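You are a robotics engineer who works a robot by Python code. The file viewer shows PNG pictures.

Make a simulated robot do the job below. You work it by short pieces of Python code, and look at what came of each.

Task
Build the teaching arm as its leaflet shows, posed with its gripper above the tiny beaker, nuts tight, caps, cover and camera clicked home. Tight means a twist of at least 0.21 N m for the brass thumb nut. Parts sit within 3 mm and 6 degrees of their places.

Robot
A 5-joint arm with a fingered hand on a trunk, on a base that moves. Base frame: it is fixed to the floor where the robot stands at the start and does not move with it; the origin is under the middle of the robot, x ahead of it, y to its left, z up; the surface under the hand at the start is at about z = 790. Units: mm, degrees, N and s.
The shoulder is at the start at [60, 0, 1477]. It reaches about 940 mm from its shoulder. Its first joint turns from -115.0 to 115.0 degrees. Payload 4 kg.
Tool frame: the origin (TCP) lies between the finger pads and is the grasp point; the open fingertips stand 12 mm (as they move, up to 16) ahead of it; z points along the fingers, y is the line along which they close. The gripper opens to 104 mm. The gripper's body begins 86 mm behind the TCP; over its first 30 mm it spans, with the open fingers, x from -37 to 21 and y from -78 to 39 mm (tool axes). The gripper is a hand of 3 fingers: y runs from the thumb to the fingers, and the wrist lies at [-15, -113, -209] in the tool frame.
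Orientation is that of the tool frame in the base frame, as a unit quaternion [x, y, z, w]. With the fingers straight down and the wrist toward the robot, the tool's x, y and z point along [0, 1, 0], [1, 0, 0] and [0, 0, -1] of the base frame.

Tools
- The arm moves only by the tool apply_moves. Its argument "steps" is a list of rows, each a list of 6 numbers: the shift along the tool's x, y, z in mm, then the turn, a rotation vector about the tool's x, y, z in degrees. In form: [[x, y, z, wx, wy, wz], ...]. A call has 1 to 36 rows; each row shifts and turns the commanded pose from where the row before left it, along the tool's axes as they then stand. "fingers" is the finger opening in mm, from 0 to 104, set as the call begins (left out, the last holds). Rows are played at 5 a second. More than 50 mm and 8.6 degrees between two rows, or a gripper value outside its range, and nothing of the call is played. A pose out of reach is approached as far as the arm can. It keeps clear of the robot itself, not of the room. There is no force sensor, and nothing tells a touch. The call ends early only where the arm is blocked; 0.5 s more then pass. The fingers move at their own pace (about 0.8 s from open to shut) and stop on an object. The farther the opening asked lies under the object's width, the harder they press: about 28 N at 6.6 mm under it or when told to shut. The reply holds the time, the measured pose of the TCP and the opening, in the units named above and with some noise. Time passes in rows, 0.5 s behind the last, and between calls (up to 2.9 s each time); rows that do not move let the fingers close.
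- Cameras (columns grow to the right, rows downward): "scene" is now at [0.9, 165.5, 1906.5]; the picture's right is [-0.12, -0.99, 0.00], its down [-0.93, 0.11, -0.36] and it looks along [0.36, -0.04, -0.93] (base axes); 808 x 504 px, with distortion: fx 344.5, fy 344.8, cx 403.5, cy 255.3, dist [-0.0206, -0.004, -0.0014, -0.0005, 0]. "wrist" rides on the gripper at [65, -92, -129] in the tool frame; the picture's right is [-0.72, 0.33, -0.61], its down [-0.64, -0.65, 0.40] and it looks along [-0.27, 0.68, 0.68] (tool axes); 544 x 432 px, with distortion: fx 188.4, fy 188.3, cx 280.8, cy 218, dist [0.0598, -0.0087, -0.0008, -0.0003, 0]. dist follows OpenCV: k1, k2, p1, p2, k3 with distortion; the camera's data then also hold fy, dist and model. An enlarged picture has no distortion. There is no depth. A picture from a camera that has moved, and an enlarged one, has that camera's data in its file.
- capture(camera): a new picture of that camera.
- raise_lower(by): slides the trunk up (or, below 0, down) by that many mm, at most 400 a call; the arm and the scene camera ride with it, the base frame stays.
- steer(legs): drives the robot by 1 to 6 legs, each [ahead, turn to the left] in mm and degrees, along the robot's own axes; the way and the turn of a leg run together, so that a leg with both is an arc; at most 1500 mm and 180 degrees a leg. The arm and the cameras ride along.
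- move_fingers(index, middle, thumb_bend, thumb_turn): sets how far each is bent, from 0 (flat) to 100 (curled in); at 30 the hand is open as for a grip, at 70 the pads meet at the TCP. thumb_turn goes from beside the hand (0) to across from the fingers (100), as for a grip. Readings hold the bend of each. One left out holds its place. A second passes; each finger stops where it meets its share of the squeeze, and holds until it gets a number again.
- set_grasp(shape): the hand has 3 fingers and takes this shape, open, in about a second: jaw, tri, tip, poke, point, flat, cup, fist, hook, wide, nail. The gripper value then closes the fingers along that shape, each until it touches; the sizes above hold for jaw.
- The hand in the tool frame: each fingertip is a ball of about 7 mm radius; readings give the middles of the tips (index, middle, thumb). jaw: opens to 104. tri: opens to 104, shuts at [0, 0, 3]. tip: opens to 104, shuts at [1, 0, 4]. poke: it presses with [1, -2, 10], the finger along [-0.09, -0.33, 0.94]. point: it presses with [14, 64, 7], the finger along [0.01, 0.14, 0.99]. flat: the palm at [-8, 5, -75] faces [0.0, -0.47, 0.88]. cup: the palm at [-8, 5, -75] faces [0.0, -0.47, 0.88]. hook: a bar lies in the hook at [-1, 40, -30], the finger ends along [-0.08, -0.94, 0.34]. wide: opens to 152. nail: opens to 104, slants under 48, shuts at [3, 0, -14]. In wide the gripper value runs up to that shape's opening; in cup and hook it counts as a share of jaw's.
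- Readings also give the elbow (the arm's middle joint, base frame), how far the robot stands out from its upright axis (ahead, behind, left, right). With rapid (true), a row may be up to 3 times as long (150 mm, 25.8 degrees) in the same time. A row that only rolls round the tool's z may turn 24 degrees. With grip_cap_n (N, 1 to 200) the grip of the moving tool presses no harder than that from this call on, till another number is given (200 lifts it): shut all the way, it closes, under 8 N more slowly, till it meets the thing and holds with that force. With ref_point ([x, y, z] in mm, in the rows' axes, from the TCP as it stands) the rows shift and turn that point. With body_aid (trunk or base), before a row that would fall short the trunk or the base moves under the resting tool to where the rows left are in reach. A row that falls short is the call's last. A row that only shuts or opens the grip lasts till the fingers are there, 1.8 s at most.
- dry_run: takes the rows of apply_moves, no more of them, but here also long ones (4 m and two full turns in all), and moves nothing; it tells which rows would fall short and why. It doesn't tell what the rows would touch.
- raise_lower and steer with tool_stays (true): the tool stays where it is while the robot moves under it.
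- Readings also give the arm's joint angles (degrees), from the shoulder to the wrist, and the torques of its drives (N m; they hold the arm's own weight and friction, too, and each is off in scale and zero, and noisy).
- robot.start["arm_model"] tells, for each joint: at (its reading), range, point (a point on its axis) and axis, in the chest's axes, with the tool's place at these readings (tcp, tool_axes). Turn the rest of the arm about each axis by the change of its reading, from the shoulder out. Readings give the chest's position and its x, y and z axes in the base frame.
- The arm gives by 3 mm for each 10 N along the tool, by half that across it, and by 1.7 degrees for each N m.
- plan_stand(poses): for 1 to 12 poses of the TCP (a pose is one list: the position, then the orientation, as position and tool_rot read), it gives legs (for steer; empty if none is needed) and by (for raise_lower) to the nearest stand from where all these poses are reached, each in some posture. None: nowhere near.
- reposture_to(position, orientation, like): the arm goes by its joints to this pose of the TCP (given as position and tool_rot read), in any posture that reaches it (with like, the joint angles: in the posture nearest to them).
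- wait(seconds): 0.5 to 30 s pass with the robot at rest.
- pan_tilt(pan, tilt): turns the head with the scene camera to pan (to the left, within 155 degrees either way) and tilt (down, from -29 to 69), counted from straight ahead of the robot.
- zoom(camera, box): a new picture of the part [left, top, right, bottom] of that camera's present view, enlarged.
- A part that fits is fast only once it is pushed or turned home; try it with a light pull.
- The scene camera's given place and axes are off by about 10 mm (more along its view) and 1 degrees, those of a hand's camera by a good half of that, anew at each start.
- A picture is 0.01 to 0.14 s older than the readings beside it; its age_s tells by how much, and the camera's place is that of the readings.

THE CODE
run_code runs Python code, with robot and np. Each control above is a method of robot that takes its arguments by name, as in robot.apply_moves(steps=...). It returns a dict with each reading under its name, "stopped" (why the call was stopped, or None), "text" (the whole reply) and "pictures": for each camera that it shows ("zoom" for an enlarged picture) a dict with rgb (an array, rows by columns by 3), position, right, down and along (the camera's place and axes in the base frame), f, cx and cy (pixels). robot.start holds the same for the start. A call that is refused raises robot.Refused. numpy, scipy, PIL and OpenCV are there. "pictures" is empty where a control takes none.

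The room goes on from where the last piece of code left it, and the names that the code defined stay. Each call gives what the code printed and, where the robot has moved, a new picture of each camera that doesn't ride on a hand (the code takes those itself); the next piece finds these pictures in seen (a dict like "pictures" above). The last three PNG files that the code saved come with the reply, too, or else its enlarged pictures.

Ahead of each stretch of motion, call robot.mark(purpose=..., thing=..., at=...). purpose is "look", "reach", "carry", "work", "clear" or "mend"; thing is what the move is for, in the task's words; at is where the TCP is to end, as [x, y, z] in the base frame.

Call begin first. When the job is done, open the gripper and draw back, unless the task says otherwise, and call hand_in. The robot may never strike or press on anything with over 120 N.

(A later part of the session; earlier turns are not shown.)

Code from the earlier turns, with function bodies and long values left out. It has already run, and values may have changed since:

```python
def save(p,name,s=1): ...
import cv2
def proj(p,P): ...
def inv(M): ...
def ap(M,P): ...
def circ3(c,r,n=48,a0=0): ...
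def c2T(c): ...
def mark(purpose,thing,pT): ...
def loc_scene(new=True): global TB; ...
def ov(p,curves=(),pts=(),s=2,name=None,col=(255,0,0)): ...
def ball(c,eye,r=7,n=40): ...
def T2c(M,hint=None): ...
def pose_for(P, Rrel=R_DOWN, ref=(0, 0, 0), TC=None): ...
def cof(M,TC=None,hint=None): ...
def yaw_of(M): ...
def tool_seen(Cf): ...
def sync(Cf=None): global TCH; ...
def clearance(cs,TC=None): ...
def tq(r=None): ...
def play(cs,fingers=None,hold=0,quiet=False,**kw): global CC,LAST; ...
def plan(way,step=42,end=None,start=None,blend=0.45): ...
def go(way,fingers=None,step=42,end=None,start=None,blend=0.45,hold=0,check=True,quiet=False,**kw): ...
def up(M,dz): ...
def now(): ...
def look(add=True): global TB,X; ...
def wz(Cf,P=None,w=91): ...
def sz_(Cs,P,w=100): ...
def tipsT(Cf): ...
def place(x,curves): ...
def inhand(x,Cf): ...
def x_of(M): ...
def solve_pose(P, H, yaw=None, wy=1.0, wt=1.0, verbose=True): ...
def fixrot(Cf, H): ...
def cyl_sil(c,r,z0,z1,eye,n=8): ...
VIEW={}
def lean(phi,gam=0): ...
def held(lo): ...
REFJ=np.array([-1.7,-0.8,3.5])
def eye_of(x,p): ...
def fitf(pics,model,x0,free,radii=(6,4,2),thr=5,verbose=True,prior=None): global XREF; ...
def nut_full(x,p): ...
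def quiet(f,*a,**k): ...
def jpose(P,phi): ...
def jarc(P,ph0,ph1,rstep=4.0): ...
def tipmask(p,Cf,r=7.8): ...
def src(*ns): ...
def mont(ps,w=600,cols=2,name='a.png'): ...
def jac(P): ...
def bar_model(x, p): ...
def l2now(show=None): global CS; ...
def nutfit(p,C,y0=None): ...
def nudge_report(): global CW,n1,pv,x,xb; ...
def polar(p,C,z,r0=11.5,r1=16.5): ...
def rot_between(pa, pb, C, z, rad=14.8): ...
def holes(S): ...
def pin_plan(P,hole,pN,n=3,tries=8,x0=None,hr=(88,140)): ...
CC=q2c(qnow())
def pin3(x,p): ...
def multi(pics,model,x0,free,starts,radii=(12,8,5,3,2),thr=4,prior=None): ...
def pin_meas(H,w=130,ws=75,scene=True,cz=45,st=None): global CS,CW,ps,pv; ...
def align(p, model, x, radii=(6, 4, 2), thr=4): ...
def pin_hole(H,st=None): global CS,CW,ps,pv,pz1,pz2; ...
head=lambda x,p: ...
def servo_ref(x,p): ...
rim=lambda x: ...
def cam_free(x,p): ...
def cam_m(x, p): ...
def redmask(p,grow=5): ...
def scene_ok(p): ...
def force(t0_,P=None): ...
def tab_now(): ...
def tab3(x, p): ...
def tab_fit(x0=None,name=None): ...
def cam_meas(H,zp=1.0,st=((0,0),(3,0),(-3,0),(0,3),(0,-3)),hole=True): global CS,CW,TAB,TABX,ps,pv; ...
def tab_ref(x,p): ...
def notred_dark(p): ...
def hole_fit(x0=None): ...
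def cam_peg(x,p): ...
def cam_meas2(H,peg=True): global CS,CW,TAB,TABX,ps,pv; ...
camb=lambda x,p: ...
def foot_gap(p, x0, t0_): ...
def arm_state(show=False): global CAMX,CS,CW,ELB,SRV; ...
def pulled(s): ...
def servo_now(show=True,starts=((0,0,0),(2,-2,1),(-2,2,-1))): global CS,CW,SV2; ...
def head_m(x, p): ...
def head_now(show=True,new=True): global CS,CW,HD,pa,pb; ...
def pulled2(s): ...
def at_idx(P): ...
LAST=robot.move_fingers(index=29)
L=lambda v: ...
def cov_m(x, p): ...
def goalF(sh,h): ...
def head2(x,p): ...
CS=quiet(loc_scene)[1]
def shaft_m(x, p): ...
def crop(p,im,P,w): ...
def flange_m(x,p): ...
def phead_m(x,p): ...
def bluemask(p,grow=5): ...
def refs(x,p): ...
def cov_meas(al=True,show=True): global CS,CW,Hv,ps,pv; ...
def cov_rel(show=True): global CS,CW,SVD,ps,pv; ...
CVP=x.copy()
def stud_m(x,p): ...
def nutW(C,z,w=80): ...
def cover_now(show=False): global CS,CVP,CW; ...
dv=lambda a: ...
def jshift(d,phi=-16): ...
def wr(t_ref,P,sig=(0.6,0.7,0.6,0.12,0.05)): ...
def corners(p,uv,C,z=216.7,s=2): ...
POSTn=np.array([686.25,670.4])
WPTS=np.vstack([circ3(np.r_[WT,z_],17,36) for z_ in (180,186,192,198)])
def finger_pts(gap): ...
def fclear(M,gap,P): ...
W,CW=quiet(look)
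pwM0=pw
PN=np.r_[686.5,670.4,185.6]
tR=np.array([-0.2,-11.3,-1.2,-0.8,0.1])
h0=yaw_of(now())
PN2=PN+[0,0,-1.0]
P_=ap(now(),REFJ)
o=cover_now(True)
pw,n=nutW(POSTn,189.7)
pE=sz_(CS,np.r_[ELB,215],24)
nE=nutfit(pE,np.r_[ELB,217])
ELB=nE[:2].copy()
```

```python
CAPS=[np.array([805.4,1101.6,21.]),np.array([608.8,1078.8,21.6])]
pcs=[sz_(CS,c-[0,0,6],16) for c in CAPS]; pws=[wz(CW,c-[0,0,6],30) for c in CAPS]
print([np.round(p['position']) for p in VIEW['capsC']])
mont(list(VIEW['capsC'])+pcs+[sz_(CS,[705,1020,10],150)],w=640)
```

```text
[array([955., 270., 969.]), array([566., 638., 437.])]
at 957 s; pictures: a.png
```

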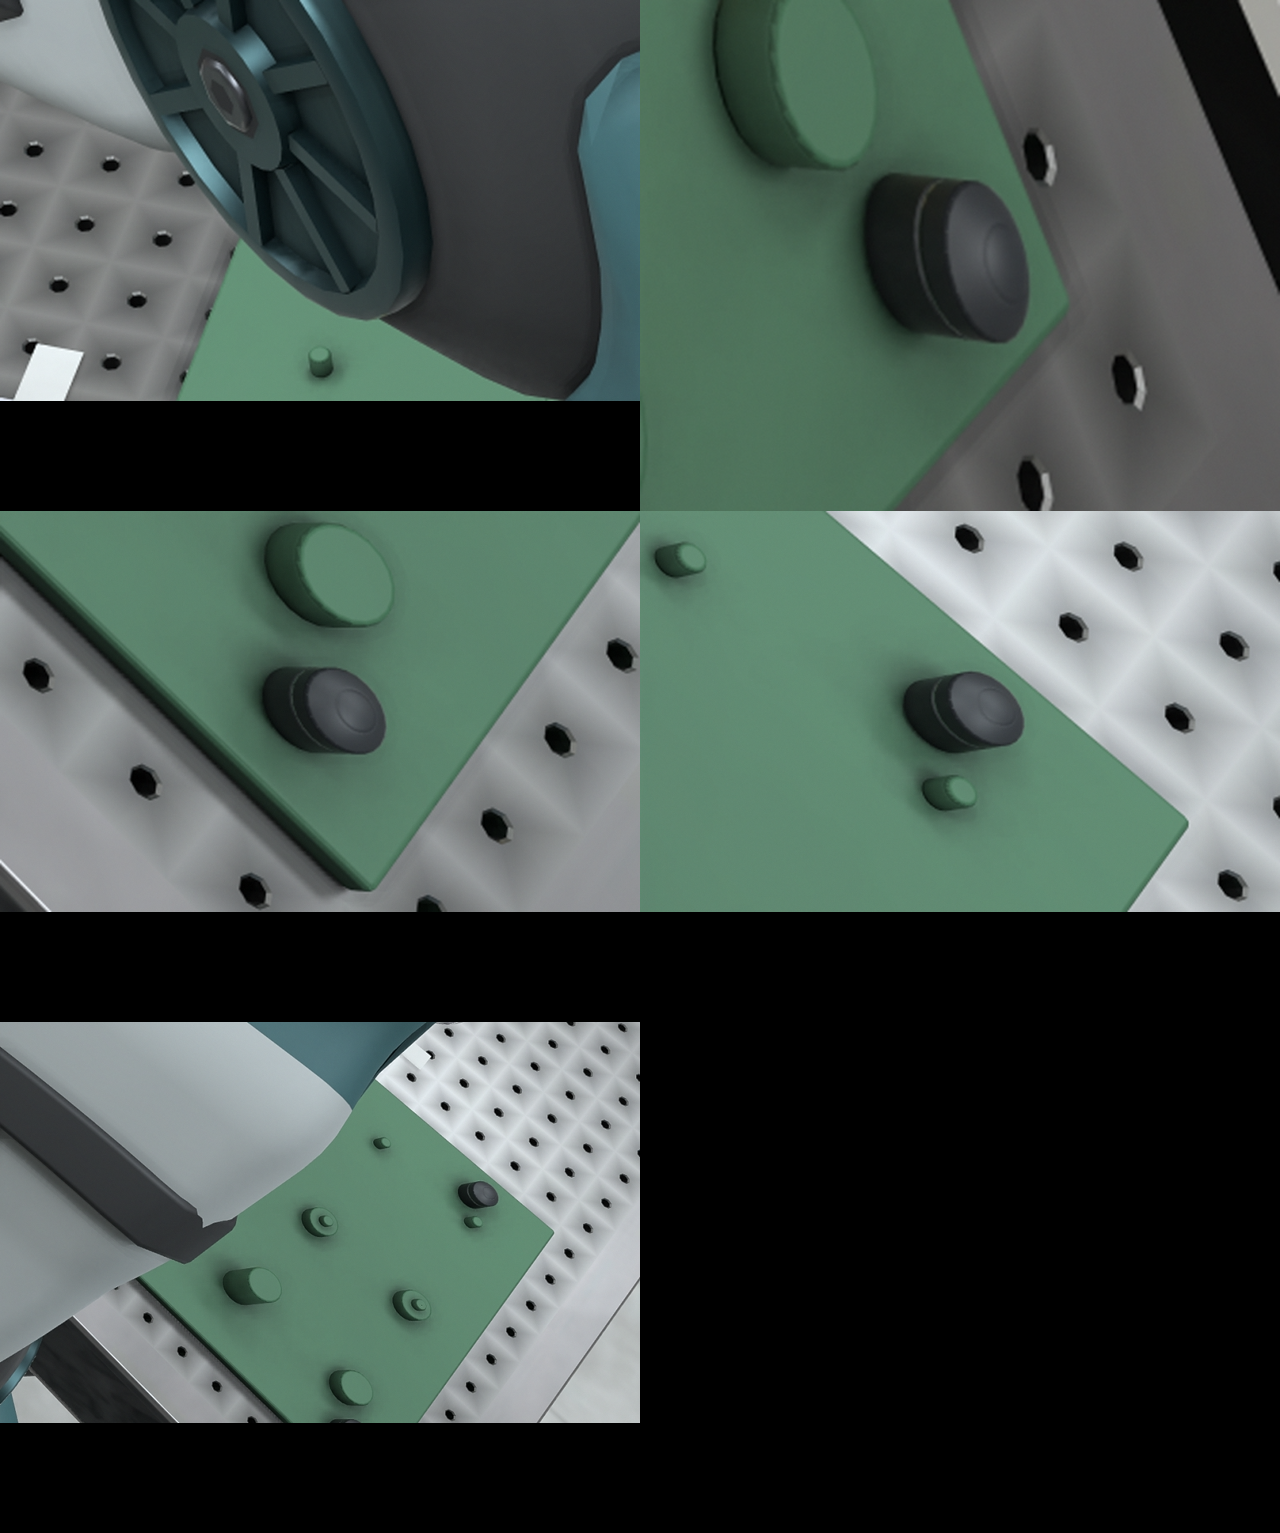

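```python
def cap_m(x,p):
    # origin: centre of the bottom; r, rim height, seam height
    r,h,hs=x[6:9]; eye=eye_of(x,p); a0=np.arctan2(eye[1],eye[0]); near=a0+np.linspace(-1.25,1.25,18); far=a0+np.pi+np.linspace(-1.3,1.3,18)
    c=lambda a,r,z: np.c_[r*np.cos(a),r*np.sin(a),np.full(len(a),z)]
    return place(x[:6],[c(far,r-.15,h),c(near,r-.15,0.2),c(near,r-.15,h)]+cyl_sil([0,0],r,1,h-1,eye,8))
CA=multi([pcs[0],VIEW['capsC'][1]],cap_m,np.r_[805.4,1101.6,9,0,0,0,9,12,8],[0,1,2,6,7],[np.r_[a,b,0,0,0,0] for a,b in ((0,0),(1.5,0),(0,1.5),(-1.5,0),(0,-1.5))],radii=(12,8,5,3,2),thr=3)
CB=multi([pcs[1]],cap_m,np.r_[608.8,1078.8,CA[2:]],[0,1],[np.r_[a,b,0,0,0,0] for a,b in ((0,0),(1.5,0),(0,1.5),(-1.5,0),(0,-1.5))],radii=(12,8,5,3,2),thr=3)
PA=multi([pcs[0],VIEW['capsC'][1]],cap_m,np.r_[780.5,1089.7,CA[2],0,0,0,10.5,7,8],[0,1,6,7],[np.zeros(6)],radii=(14,10,8,5,3,2),thr=3)
PB=multi([pcs[1]],cap_m,np.r_[625.2,1087.6,CA[2],0,0,0,3.8,6,8],[0,1,6,7],[np.zeros(6)],radii=(12,8,5,3,2),thr=3)
mont([ov(pcs[0],cap_m(CA,pcs[0])+cap_m(PA,pcs[0])),ov(pcs[1],cap_m(CB,pcs[1])+cap_m(PB,pcs[1])),ov(VIEW['capsC'][1],cap_m(CA,VIEW['capsC'][1]))],w=760)
```

```text
fit [ 805.24 1101.42    8.87    0.      0.      0.      7.89   13.51    8.  ] inl 119 / 140 sd [0.02 0.03 0.05 0.01 0.05]
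fit [ 608.59 1079.35    8.87    0.      0.      0.      7.89   13.51    8.  ] inl 70 / 70 sd [0.03 0.02]
fit [ 779.81 1088.97    8.87    0.      0.      0.      9.64    9.77    8.  ] inl 91 / 140 sd [0.03 0.03 0.02 0.04]
fit [ 624.98 1087.72    8.87    0.      0.      0.      3.35    7.13    8.  ] inl 55 / 70 sd [0.04 0.03 0.02 0.06]
at 957 s; pictures: a.png
```

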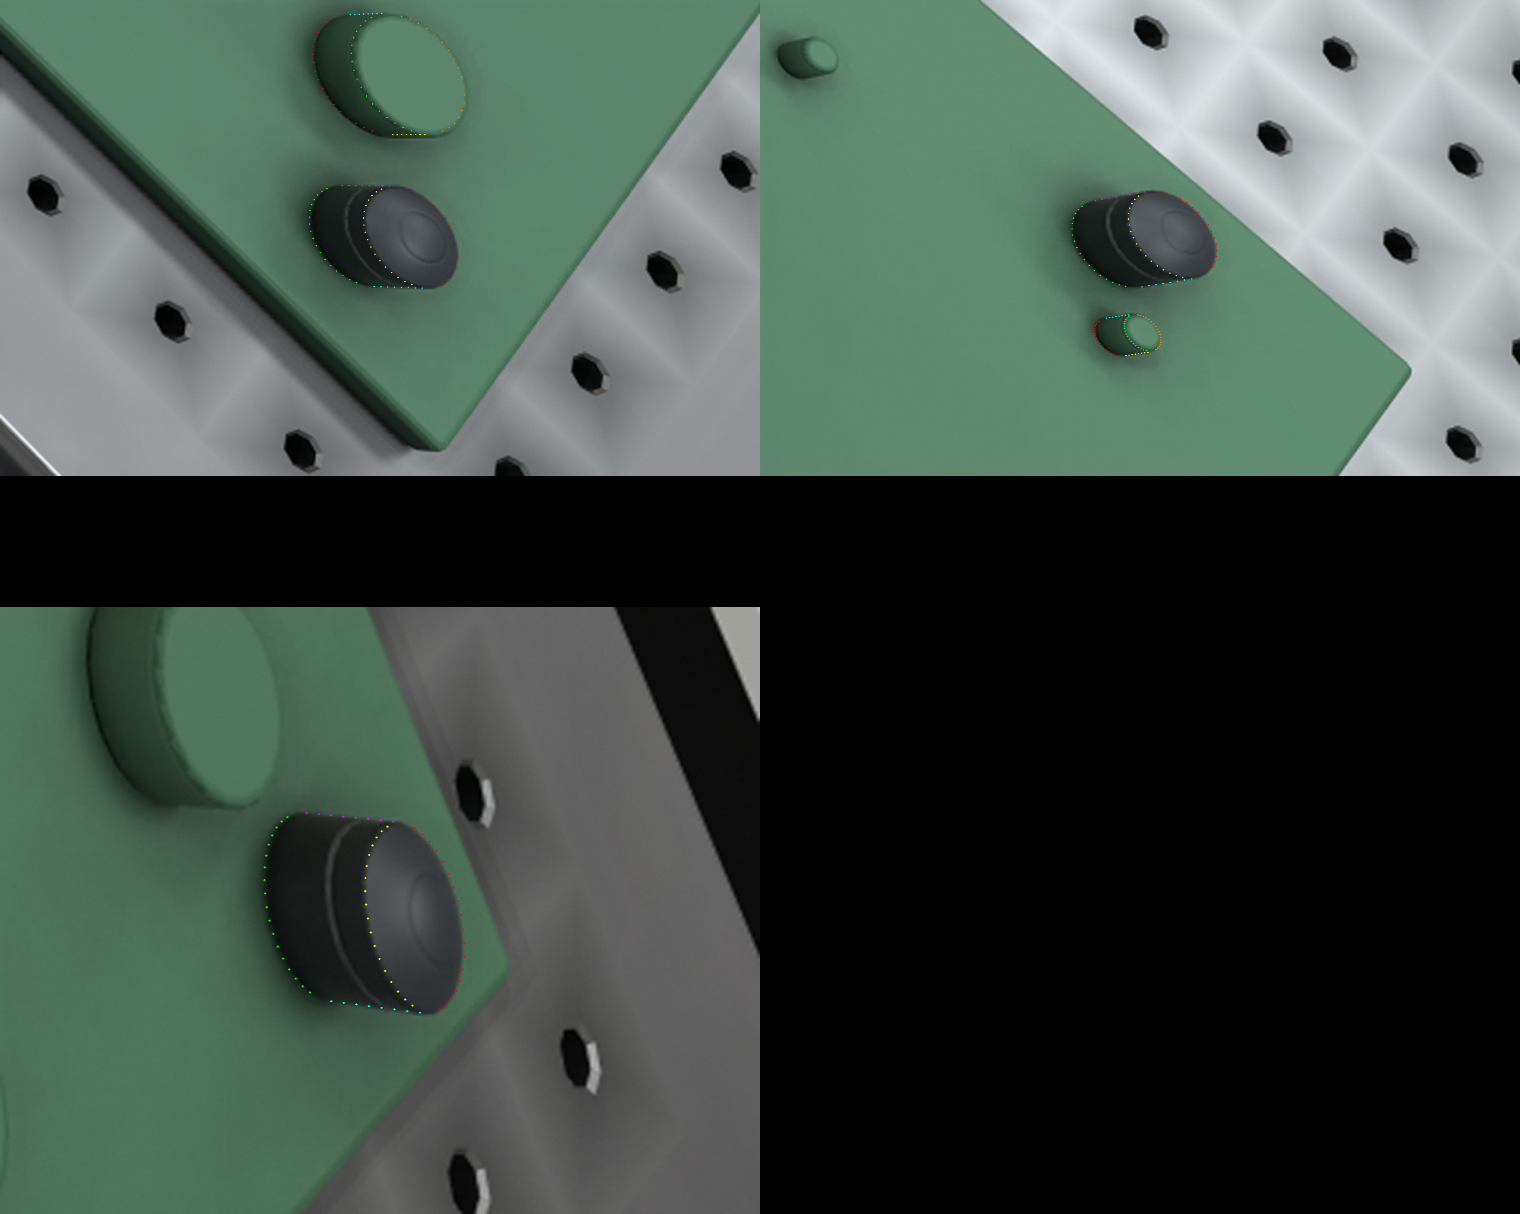

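```python
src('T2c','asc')
REFK=np.array([-1.9,-2.2,3.5])
Gk=np.r_[CB[:2],18.9]; Mk=pose_for(Gk,lean(0,-0.9),REFK); ch=cof(up(Mk,32)); print(CC,ch)
mid=np.array([CC[0]-16,440,-75,142.1,0]); mid2=ch+[3,-10,70,0,0]
cs=plan([mid,mid2,ch],step=48,end=14); print(len(cs),clearance(cs)); print(np.array([(TCH@c2T(c))[:3,3] for c in cs]).round().tolist()); print(min(fclear(TCH@c2T(c),35,WPTS) for c in cs))
# both studs, for later
def stud_m(x,p): return [circ3(x[:3],x[3],20)]+cyl_sil(x[:2],3.95,x[2]-10,x[2]-2,np.array(p['position']),10)
pS=sz_(CS,[686.25,670.4,195],20); pW=wz(CW,[686.25,670.4,195],50)
STM=fitf([pS,pW,pwM0],stud_m,np.r_[686.25,670.4,202.7,2.8],[0,1,2,3],radii=(8,5,3,2),thr=3); VIEW['studM']=[pS,pW,pwM0]
mont([ov(p,stud_m(STM,p)) for p in VIEW['studM']],w=700)
```

```text
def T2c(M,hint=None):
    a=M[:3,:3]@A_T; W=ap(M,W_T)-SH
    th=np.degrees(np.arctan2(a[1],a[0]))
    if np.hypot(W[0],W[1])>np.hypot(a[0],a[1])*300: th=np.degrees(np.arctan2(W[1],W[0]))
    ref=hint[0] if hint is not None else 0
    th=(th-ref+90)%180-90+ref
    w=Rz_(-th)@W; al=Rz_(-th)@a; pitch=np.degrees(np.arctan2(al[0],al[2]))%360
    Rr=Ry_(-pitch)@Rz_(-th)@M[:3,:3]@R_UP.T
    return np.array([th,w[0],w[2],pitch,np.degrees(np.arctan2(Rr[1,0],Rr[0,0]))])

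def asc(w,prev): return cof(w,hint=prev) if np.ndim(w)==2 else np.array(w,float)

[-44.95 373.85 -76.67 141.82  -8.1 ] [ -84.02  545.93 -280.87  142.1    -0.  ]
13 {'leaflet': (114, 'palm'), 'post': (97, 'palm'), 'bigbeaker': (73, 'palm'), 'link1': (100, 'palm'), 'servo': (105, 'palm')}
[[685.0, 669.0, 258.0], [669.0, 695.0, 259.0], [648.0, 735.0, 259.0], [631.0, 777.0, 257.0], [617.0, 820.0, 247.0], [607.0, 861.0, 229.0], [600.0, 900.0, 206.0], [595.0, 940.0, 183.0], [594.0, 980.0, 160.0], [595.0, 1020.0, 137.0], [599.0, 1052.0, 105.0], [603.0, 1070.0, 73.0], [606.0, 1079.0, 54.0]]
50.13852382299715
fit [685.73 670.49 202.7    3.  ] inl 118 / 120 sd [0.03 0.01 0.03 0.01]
at 957 s; pictures: a.png
```

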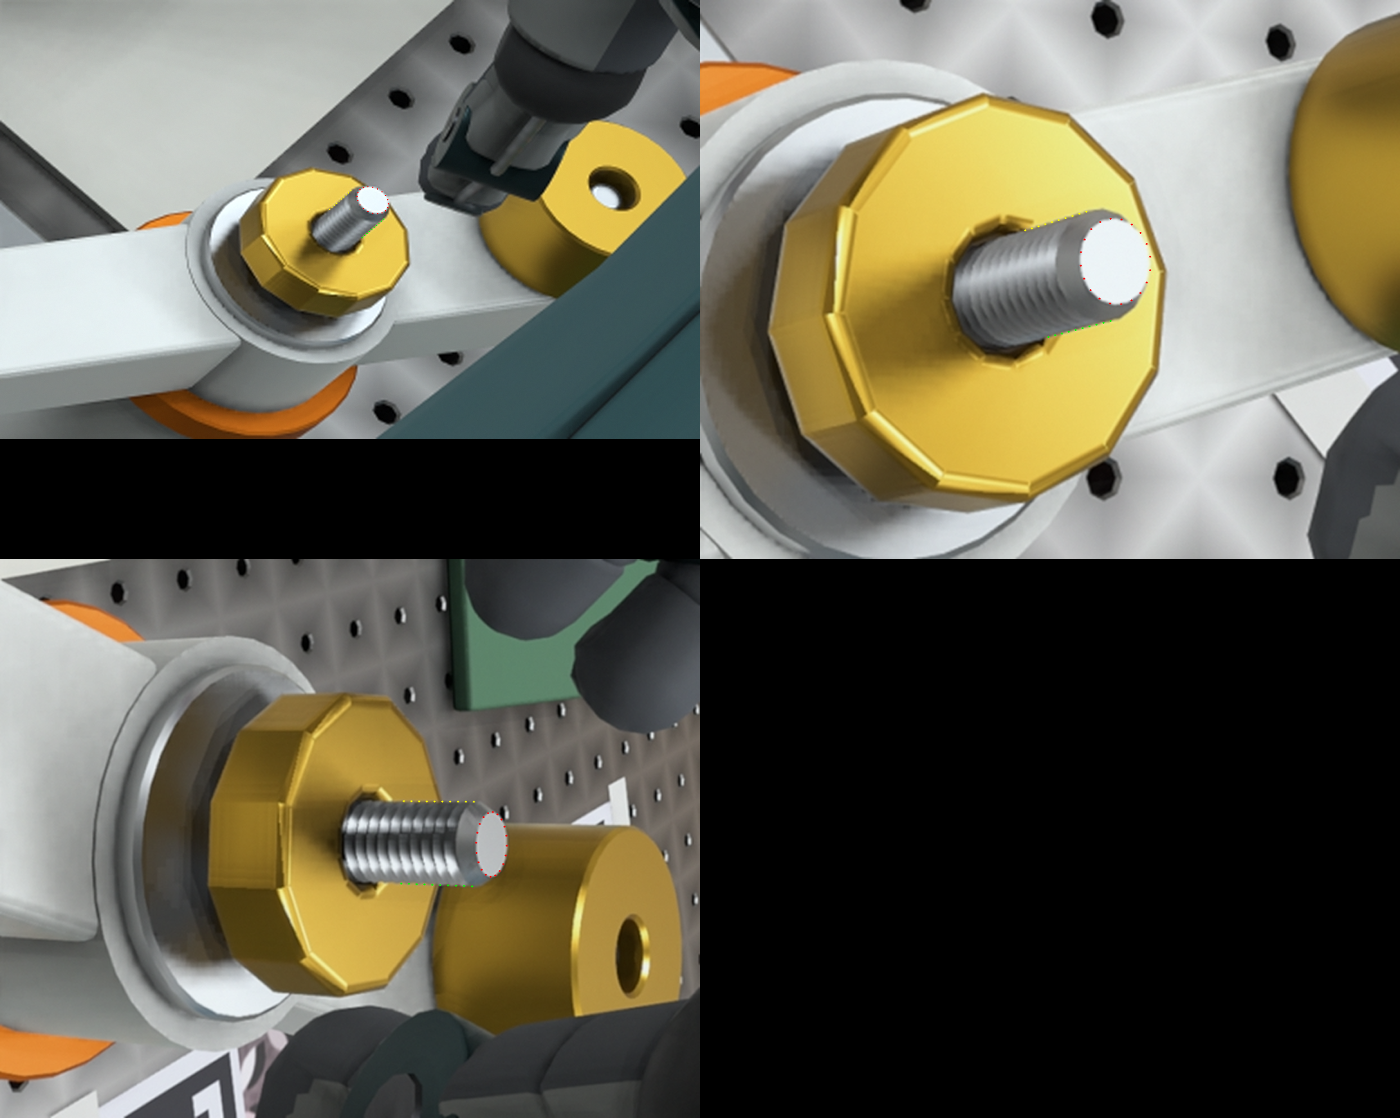

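```python
def cof(M,TC=None,hint=None): return T2c(inv(TCH if TC is None else TC)@M,CC if hint is None else hint)
mark('reach','cap',Gk)
play(cs,fingers=30,hold=1)
W,CW=quiet(look); print(tipsT(CW))
pv=wz(CW,CB[:3]+[0,0,12],70); pv['mask']=tipmask(pv,CW)
x=multi([pv],cap_m,CB,[0,1],[np.zeros(6)],radii=(10,6,4,2),thr=3); ov(pv,cap_m(x,pv),name='a.png')
```

```text
t 959.4 rows 13 gap 29.6 dq [ 0.18 -0.63 -0.27  0.8  -0.5 ] tq [  0.08 -15.76  -4.31  -0.79   0.04] tips [[5.6, 21.9, 3.9], [-10.6, 22.2, 4.4], [-0.1, -23.5, 3.2]]
[[ 583.57 1088.28   53.74]
 [ 592.02 1102.11   53.34]
 [ 624.92 1068.67   53.7 ]]
fit [ 608.76 1079.34    8.87    0.      0.      0.      7.89   13.51    8.  ] inl 52 / 70 sd [0.02 0.02]
at 959 s; pictures: scene, a.png
```

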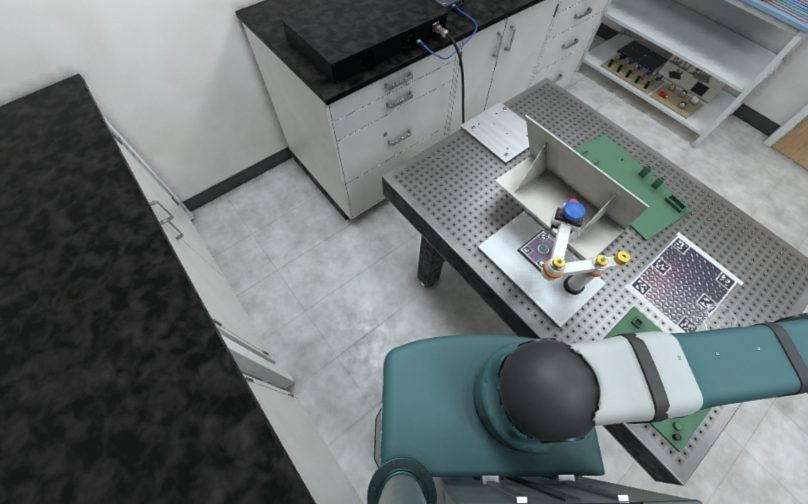

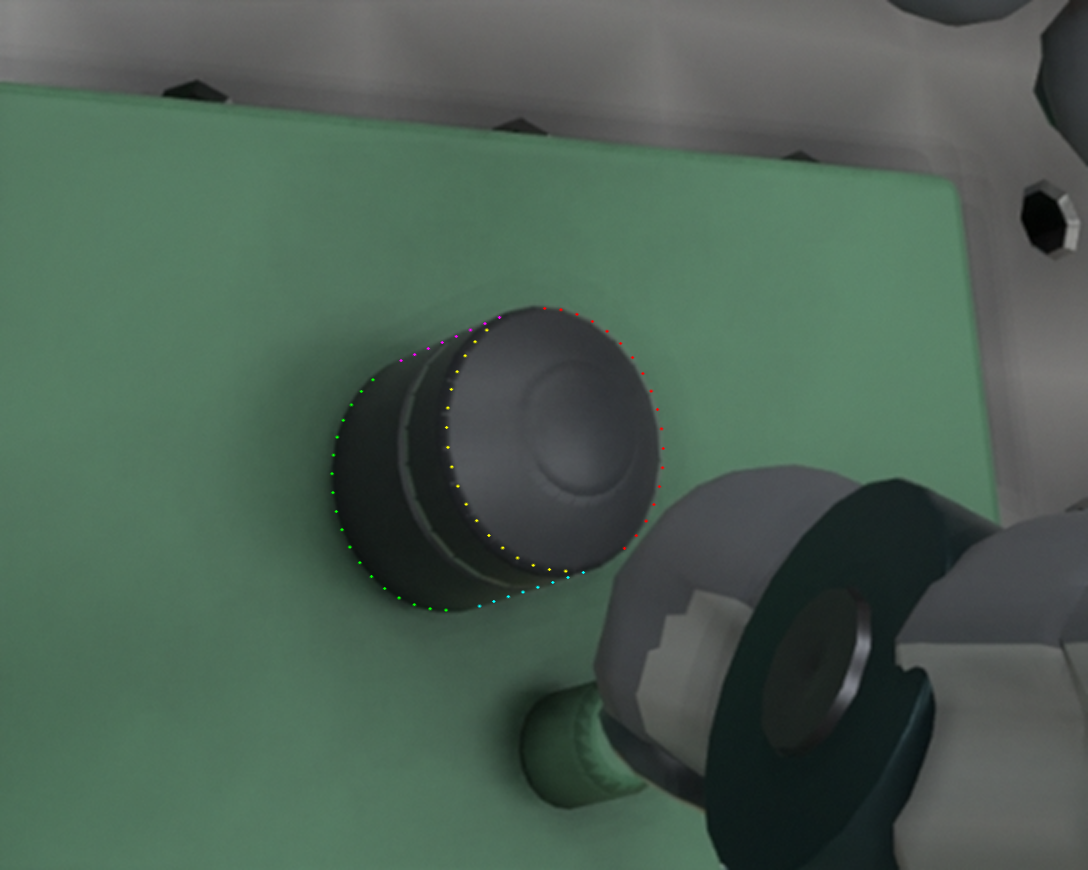

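```python
CB=x.copy(); REFK=np.array([-2.0,0.4,3.7]); Gk=np.r_[CB[:2],19.8]
go([pose_for(Gk,lean(0,-0.9),REFK)],step=16,end=5,quiet=True,hold=1)
W,CW=quiet(look); print(tipsT(CW),tq())
pv=wz(CW,CB[:3]+[0,0,10],70); pv['mask']=tipmask(pv,CW)
x=multi([pv],cap_m,CB,[0,1],[np.zeros(6)],radii=(10,6,4,2),thr=3); ov(pv,cap_m(x,pv),name='a.png'); print('cap in tool',ap(inv(tool_seen(CW)),x[:3]+[0,0,9.8]))
```

```text
[[ 586.06 1083.38   18.6 ]
 [ 594.48 1097.22   18.21]
 [ 627.44 1063.85   18.41]] [ -0.27 -15.73  -4.43  -0.74   0.09]
fit [ 608.49 1079.17    8.87    0.      0.      0.      7.89   13.51    8.  ] inl 59 / 70 sd [0.02 0.02]
cap in tool [-2.87  0.72  3.46]
at 961 s; pictures: scene, a.png
```

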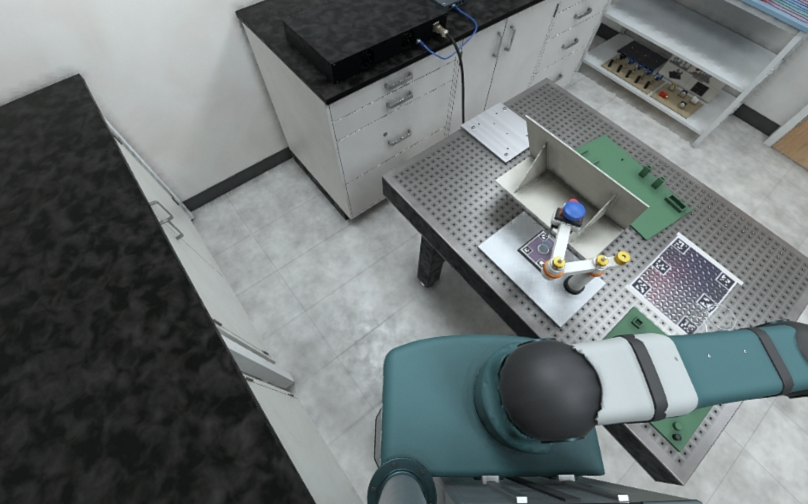

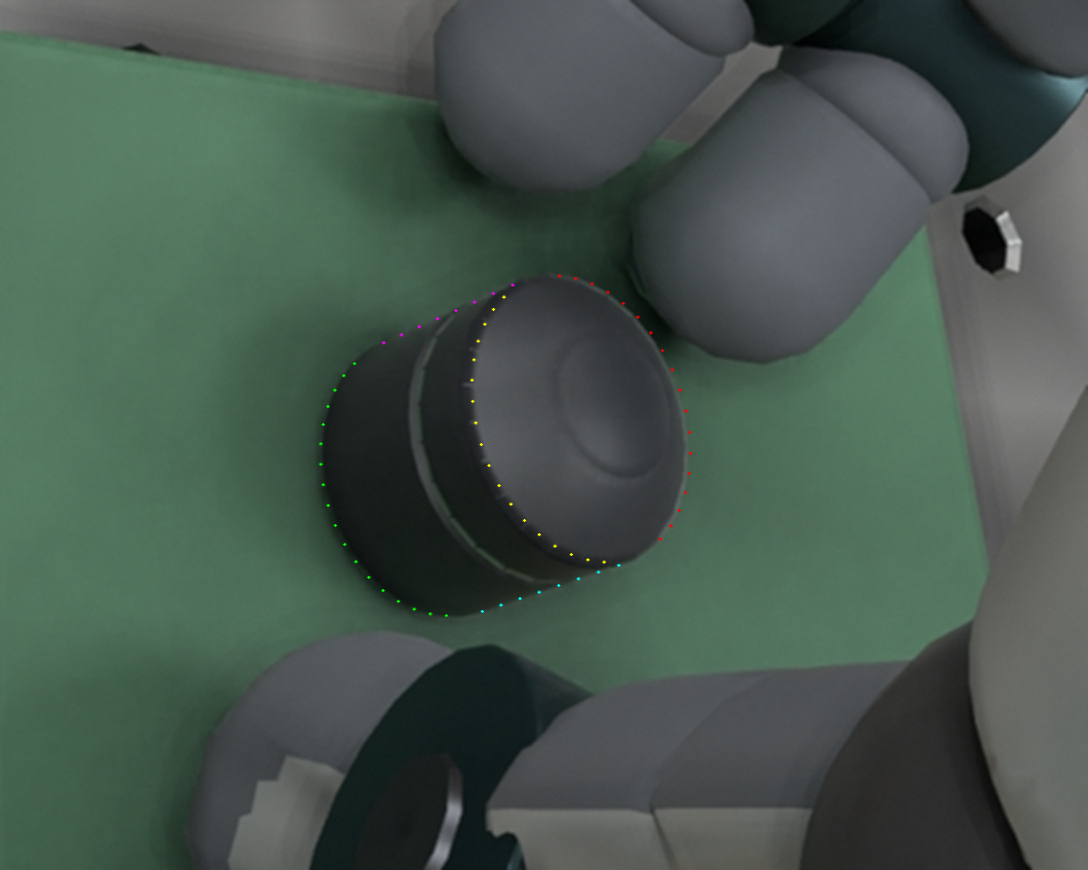

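```python
play([CC],fingers=0,hold=3,grip_cap_n=7.5)
def cap_hand(x0,show=True,free=(0,1,2,4,5),w=60):
    global CW,pv
    W,CW=quiet(look,False); pv=wz(CW,x0[:3]+[0,0,9],w); pv['mask']=tipmask(pv,CW,7.2)&~darkmask(pv)
    x=multi([pv],cap_m,x0,list(free),[np.r_[0,0,0,0,a,b] for a,b in ((0,0),(4,0),(-4,0),(0,4),(0,-4))],radii=(10,6,4,2),thr=3,prior=[2,2,1,1,6,6,1,1,1])
    if show: ov(pv,cap_m(x,pv),name='a.png')
    print('in hand',x_of(inhand(x,CW))); return x
def darkmask(p): return np.zeros(p['rgb'].shape[:2],bool)
x=cap_hand(CB); print(tipsT(CW))
```

```text
t 962.4 rows 3 gap 7.5 dq [ 0.01 -0.63 -0.07  0.4  -0.3 ] tq [ -0.33 -15.37  -4.48  -0.7    0.09] tips [[6.0, 6.4, 4.4], [-12.3, 9.4, 4.2], [0.5, -15.0, 2.6]]
fit [ 611.09 1079.91    9.04    0.     -0.07    2.27    7.89   13.51    8.  ] inl 15 / 70 sd [0.26 0.37 0.48 0.39 0.76]
in hand [  -4.84   -1.38   13.31   57.59    0.98 -178.55]
[[ 598.84 1074.78   18.05]
 [ 606.12 1091.84   18.41]
 [ 619.88 1067.93   19.44]]
at 962 s; pictures: scene, a.png
```

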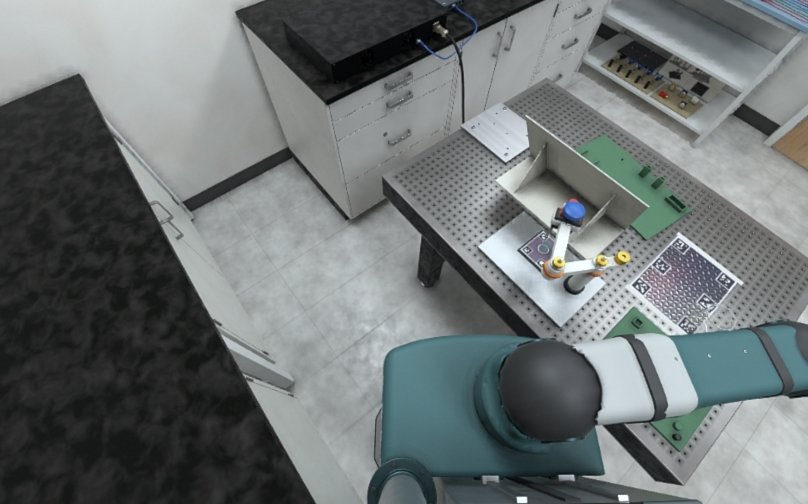

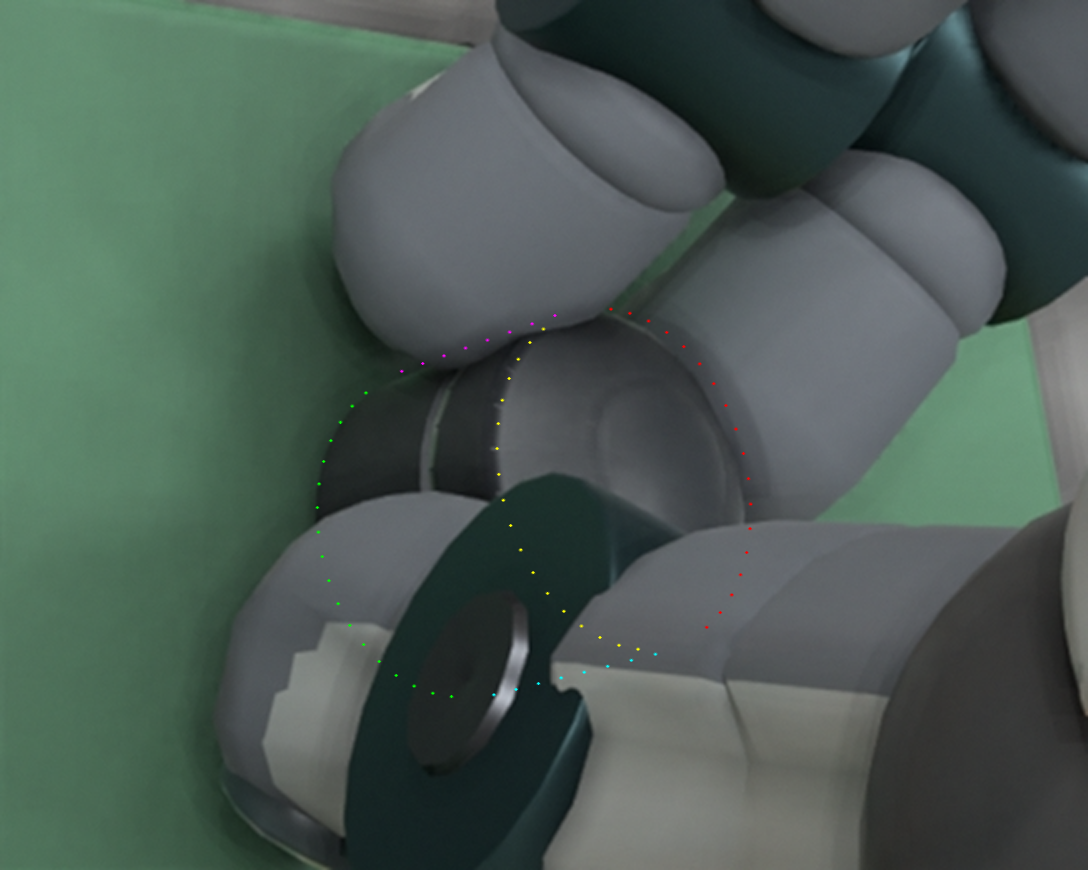

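```python
def cap2(x,p):
    r,h,hs,ri,hi=x[6:11]; eye=eye_of(x,p); a0=np.arctan2(eye[1],eye[0]); near=a0+np.linspace(-1.3,1.3,26); far=a0+np.pi+np.linspace(-1.35,1.35,26)
    c=lambda a,r,z: np.c_[r*np.cos(a),r*np.sin(a),np.full(len(a),z)]
    return place(x[:6],[c(far,r-.15,h),c(near,r-.15,0.2),c(near,r-.15,h)]+cyl_sil([0,0],r,1,h-1,eye,12)+[c(near,r,hs)])
def thumbmask(p,Cf,r=8.0,idx=0):
    Mt=tool_seen(Cf); tp=np.array(LAST['fingertips']); m=np.zeros(p['rgb'].shape[:2],np.uint8); eye=np.array(p['position']); t=tp[2]
    segs=[(t,t+[0,-6,-10],r),(t+[0,-8,-12],t+[0,-24,-36],r+2),(t+[0,-32,-52],np.array([0,-62,-80.]),17)]
    if idx: segs+=[(tp[0],tp[0]+[0,8,-12],idx)]
    for a,b,rr in segs:
        for s in np.linspace(0,1,10):
            c=ap(Mt,a+(b-a)*s); cv2.fillConvexPoly(m,proj(p,ball(c,eye,rr,20)).round().astype(np.int32),1)
    return m>0
K2=fitf([pcs[0],VIEW['capsC'][1]],cap2,np.r_[CA[:8],8.6,3.7,15],[0,1,8],radii=(3,2),thr=3); KP=K2[6:].copy()
def cap_hand(x0,show=True,free=(0,1,2,4,5),w=60,prior=(2,2,.5,1,4,4)):
    global CW,pv
    W,CW=quiet(look,False); pv=wz(CW,x0[:3]+[0,0,9],w); pv['mask']=thumbmask(pv,CW,idx=6.5)
    x=multi([pv],cap2,np.r_[x0[:6],KP],list(free),[np.r_[0,0,0,0,a,b] for a,b in ((0,0),(3,0),(-3,0),(0,3),(0,-3))],radii=(10,6,4,2),thr=3,prior=list(prior)+[1]*5)
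    if show:
        im=ov(pv,cap2(x,pv)); mm=cv2.resize(pv['mask'].astype(np.uint8),im.shape[1::-1]); im[mm>0]=(im[mm>0]*0.7+[50,0,0]).astype(np.uint8); save(im,'a.png')
    print('in hand',x_of(inhand(x,CW))); return x
x=cap_hand(np.r_[611.1,1079.9,9,0,0,1])
```

```text
fit [ 805.24 1101.43    8.87    0.      0.      0.      7.89   13.51    8.66    3.7    15.  ] inl 210 / 256 sd [0.01 0.02 0.05]
fit [ 611.03 1080.78    7.44    0.     -1.27    1.98    7.89   13.51    8.66    3.7    15.  ] inl 46 / 128 sd [0.12 0.22 0.24 0.21 0.32]
in hand [  -5.53   -0.9    14.92   57.61    2.18 -178.83]
at 962 s; pictures: a.png
```

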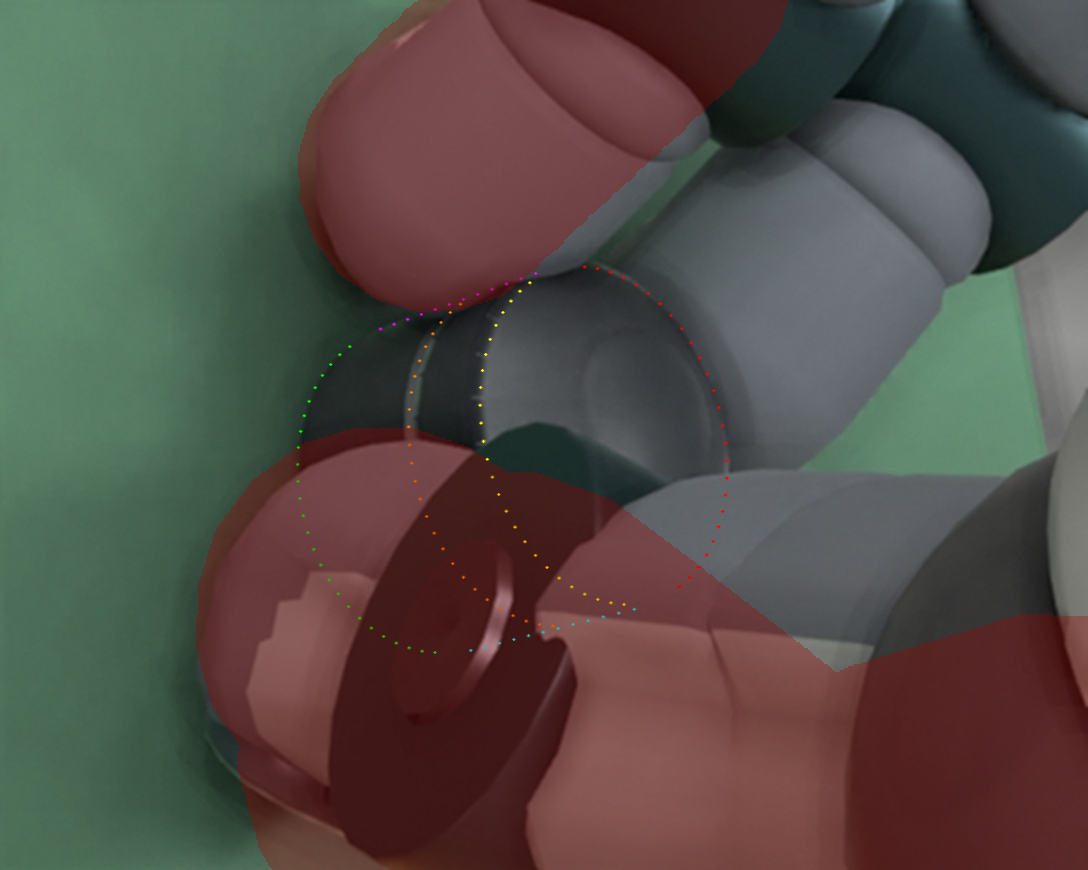

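```python
def thumbmask(p,Cf,r=8.0,idx=0):
    Mt=tool_seen(Cf); tp=np.array(LAST['fingertips']); m=np.zeros(p['rgb'].shape[:2],np.uint8); eye=np.array(p['position']); t=tp[2]
    segs=[(t,t+[0,-6,-10],r),(t+[0,-5,-10],t+[0,-14,-30],r+2),(t+[0,-8,-12],t+[0,-24,-36],r+2),(t+[0,-32,-52],np.array([0,-62,-80.]),17)]
    if idx: segs+=[(tp[0],tp[0]+[0,8,-12],idx)]
    for a,b,rr in segs:
        for s in np.linspace(0,1,10):
            c=ap(Mt,a+(b-a)*s); cv2.fillConvexPoly(m,proj(p,ball(c,eye,rr,20)).round().astype(np.int32),1)
    return m>0
x=cap_hand(np.r_[611.5,1079.9,9.05,0,0,1],free=(0,1,4,5)); Hk=fixrot(CW,inhand(x,CW))
Mq=solve_pose(STM[:3]+[0,0,7],Hk); cq=cof(Mq,hint=[-45]); print(cq)
c1=CC+[0,-4,60,0,0]; c2=np.array([CC[0]+14,455,-95,142.1,0]); c3=cq+[-2,4,45,0,0]
cs=plan([c1,c2,c3,cq],step=46,start=10,end=8); print(len(cs),clearance(cs)); print(np.array([ap(TCH@c2T(c),Hk[:3,3]) for c in cs]).round().tolist()); print(min(fclear(TCH@c2T(c),8,WPTS) for c in cs))
```

```text
fit [ 611.89 1079.19    9.05    0.     -1.79    0.59    7.89   13.51    8.66    3.7    15.  ] inl 42 / 128 sd [0.06 0.05 0.31 0.4 ]
in hand [ -4.67  -2.44  13.28  57.62   2.7  179.77]
part [685.73 670.49 209.7   41.48  -0.    -0.  ] hand tilt [-1.82 -1.37]
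[ -44.7   372.41 -114.75  141.6    -2.93]
15 {'leaflet': (111, 'palm'), 'post': (63, 'palm'), 'bigbeaker': (69, 'palm'), 'link1': (69, 'palm'), 'link2': (103, 'palm'), 'servo': (86, 'palm'), 'estud': (100, 'palm')}
[[612.0, 1079.0, 9.0], [613.0, 1079.0, 27.0], [614.0, 1075.0, 61.0], [614.0, 1047.0, 96.0], [614.0, 1013.0, 127.0], [616.0, 979.0, 158.0], [619.0, 944.0, 187.0], [623.0, 905.0, 210.0], [628.0, 863.0, 227.0], [636.0, 819.0, 238.0], [646.0, 775.0, 243.0], [660.0, 732.0, 249.0], [677.0, 692.0, 250.0], [684.0, 676.0, 225.0], [686.0, 670.0, 210.0]]
25.733257417564396
at 962 s; pictures: a.png
```

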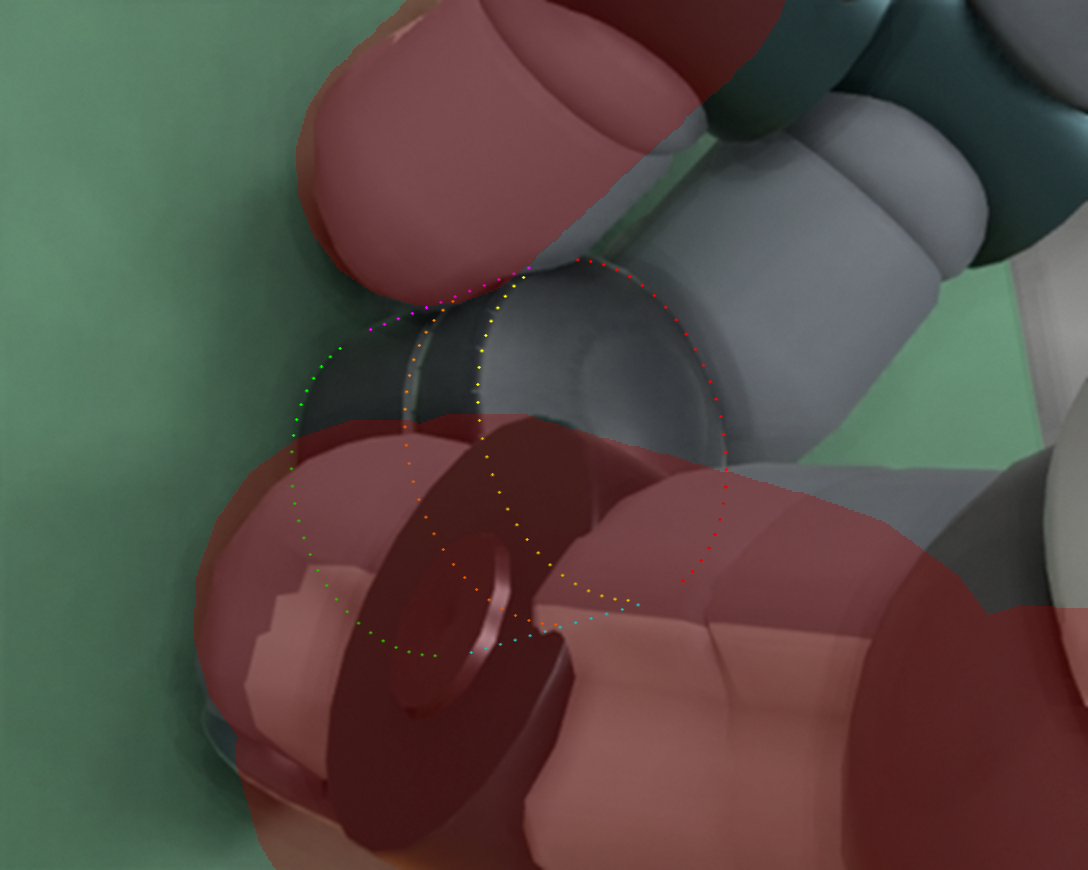

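```python
pv_tray=pv; x_tray=x.copy()
mark('carry','cap',STM[:3])
play(cs,hold=1); held(3)
CS=quiet(loc_scene)[1]; x0=np.r_[x_of(now()@Hk),KP]; W,CW=quiet(look,False); x0=np.r_[x_of(now()@Hk),KP]
pv=wz(CW,x0[:3]+[0,0,-1],80); pv['mask']=thumbmask(pv,CW,idx=6.5); ps=sz_(CS,x0[:3]+[0,0,-1],20); ps['mask']=thumbmask(ps,CW,8)
mont([ov(p,cap2(x0,p)+stud_m(STM,p)) for p in (pv,ps)],w=790); print(x0[:6])
```

```text
t 965.7 rows 15 gap 7.6 dq [ 0.3  -0.9   0.03  0.78 -0.57] tq [ -0.82 -11.59  -2.37  -0.73   0.15] tips [[6.0, 6.4, 4.4], [-11.0, 10.5, 4.8], [0.5, -15.0, 2.6]]
[686.95 668.64 208.81  41.48  -0.    -0.  ]
at 966 s; pictures: scene, a.png
```

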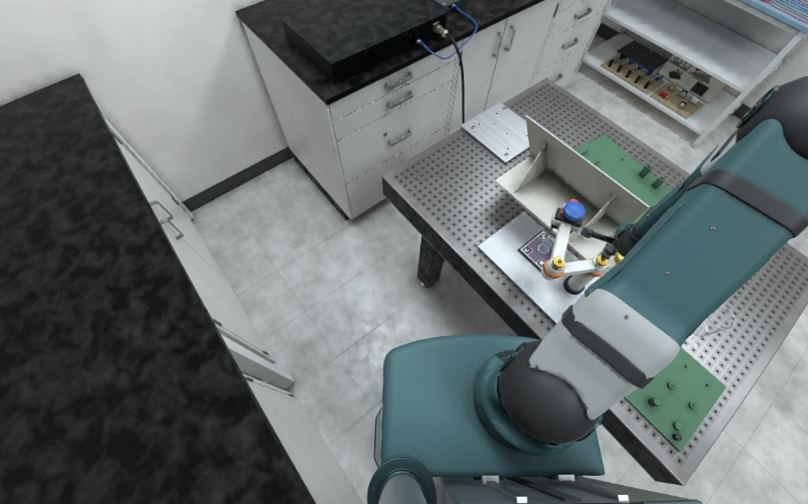

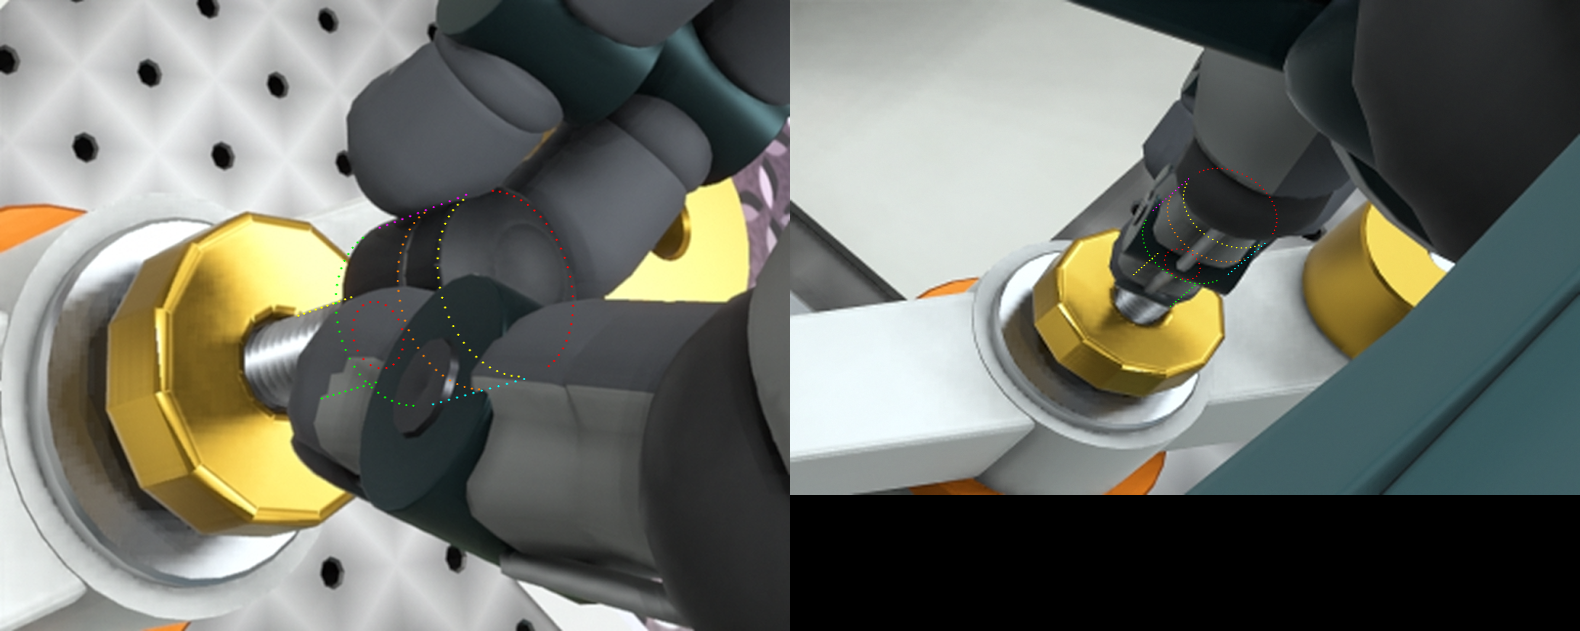

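```python
GH=9.7
def cap3(x,p):
    # origin: on the axis at the fingertips' height
    r,h=7.89,13.51; eye=eye_of(x,p); a0=np.arctan2(eye[1],eye[0]); near=a0+np.linspace(-1.35,1.35,40); far=a0+np.pi+np.linspace(-1.35,1.35,40)
    c=lambda a,r,z: np.c_[r*np.cos(a),r*np.sin(a),np.full(len(a),z-GH)]
    return place(x[:6],[c(far,r-.15,h),c(near,r-.15,0.2),c(near,r-.15,h)]+cyl_sil([0,0],r,0.8-GH,h-1-GH,eye,20))
def bottom(x): return place(x[:6],[[[0,0,-GH]]])[0][0]
def capfit(p,x0,free=(0,1,4,5),prior=(3,3,.3,1,8,8)):
    return multi([p],cap3,x0[:6].copy(),list(free),[np.r_[0,0,0,0,a,b] for a,b in ((0,0),(4,0),(-4,0),(0,4),(0,-4))],radii=(12,8,5,3,2),thr=3,prior=list(prior))
xt=capfit(pv_tray,np.r_[x_tray[:2],8.95+GH,0,0,0]); print('tray: bottom',bottom(xt))
pv=wz(CW,x0[:3]+[0,0,6],60); pv['mask']=thumbmask(pv,CW,idx=6.0)
xg=np.r_[x0[:2],x0[2]+GH-0.1,0,0,0]; x=capfit(pv,xg); print('bottom - stud',bottom(x)-STM[:3],'in hand',x_of(inhand(x,CW)))
xf=capfit(pv,x,free=(0,1,2,4,5),prior=(3,3,3,1,8,8)); print('free z: bottom - stud',bottom(xf)-STM[:3])
mont([ov(pv_tray,cap3(xt,pv_tray)),ov(pv,cap3(x,pv)+stud_m(STM,pv))],w=800)
```

```text
fit [ 611.98 1079.61   18.65    0.     -1.84    0.85] inl 56 / 160 sd [0.02 0.02 0.16 0.23]
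tray: bottom [ 611.83 1079.3     8.96]
fit [686.12 668.94 218.41   0.     0.04   2.76] inl 56 / 160 sd [0.03 0.01 0.11 0.27]
bottom - stud [-0.07 -1.54  6.02] in hand [  -5.44   -1.38    3.75   99.12    2.07 -178.95]
fit [684.64 669.73 216.62   0.    -0.14   1.63] inl 62 / 160 sd [0.27 0.14 0.3  0.11 0.24]
free z: bottom - stud [-1.37 -0.78  4.22]
at 966 s; pictures: a.png
```

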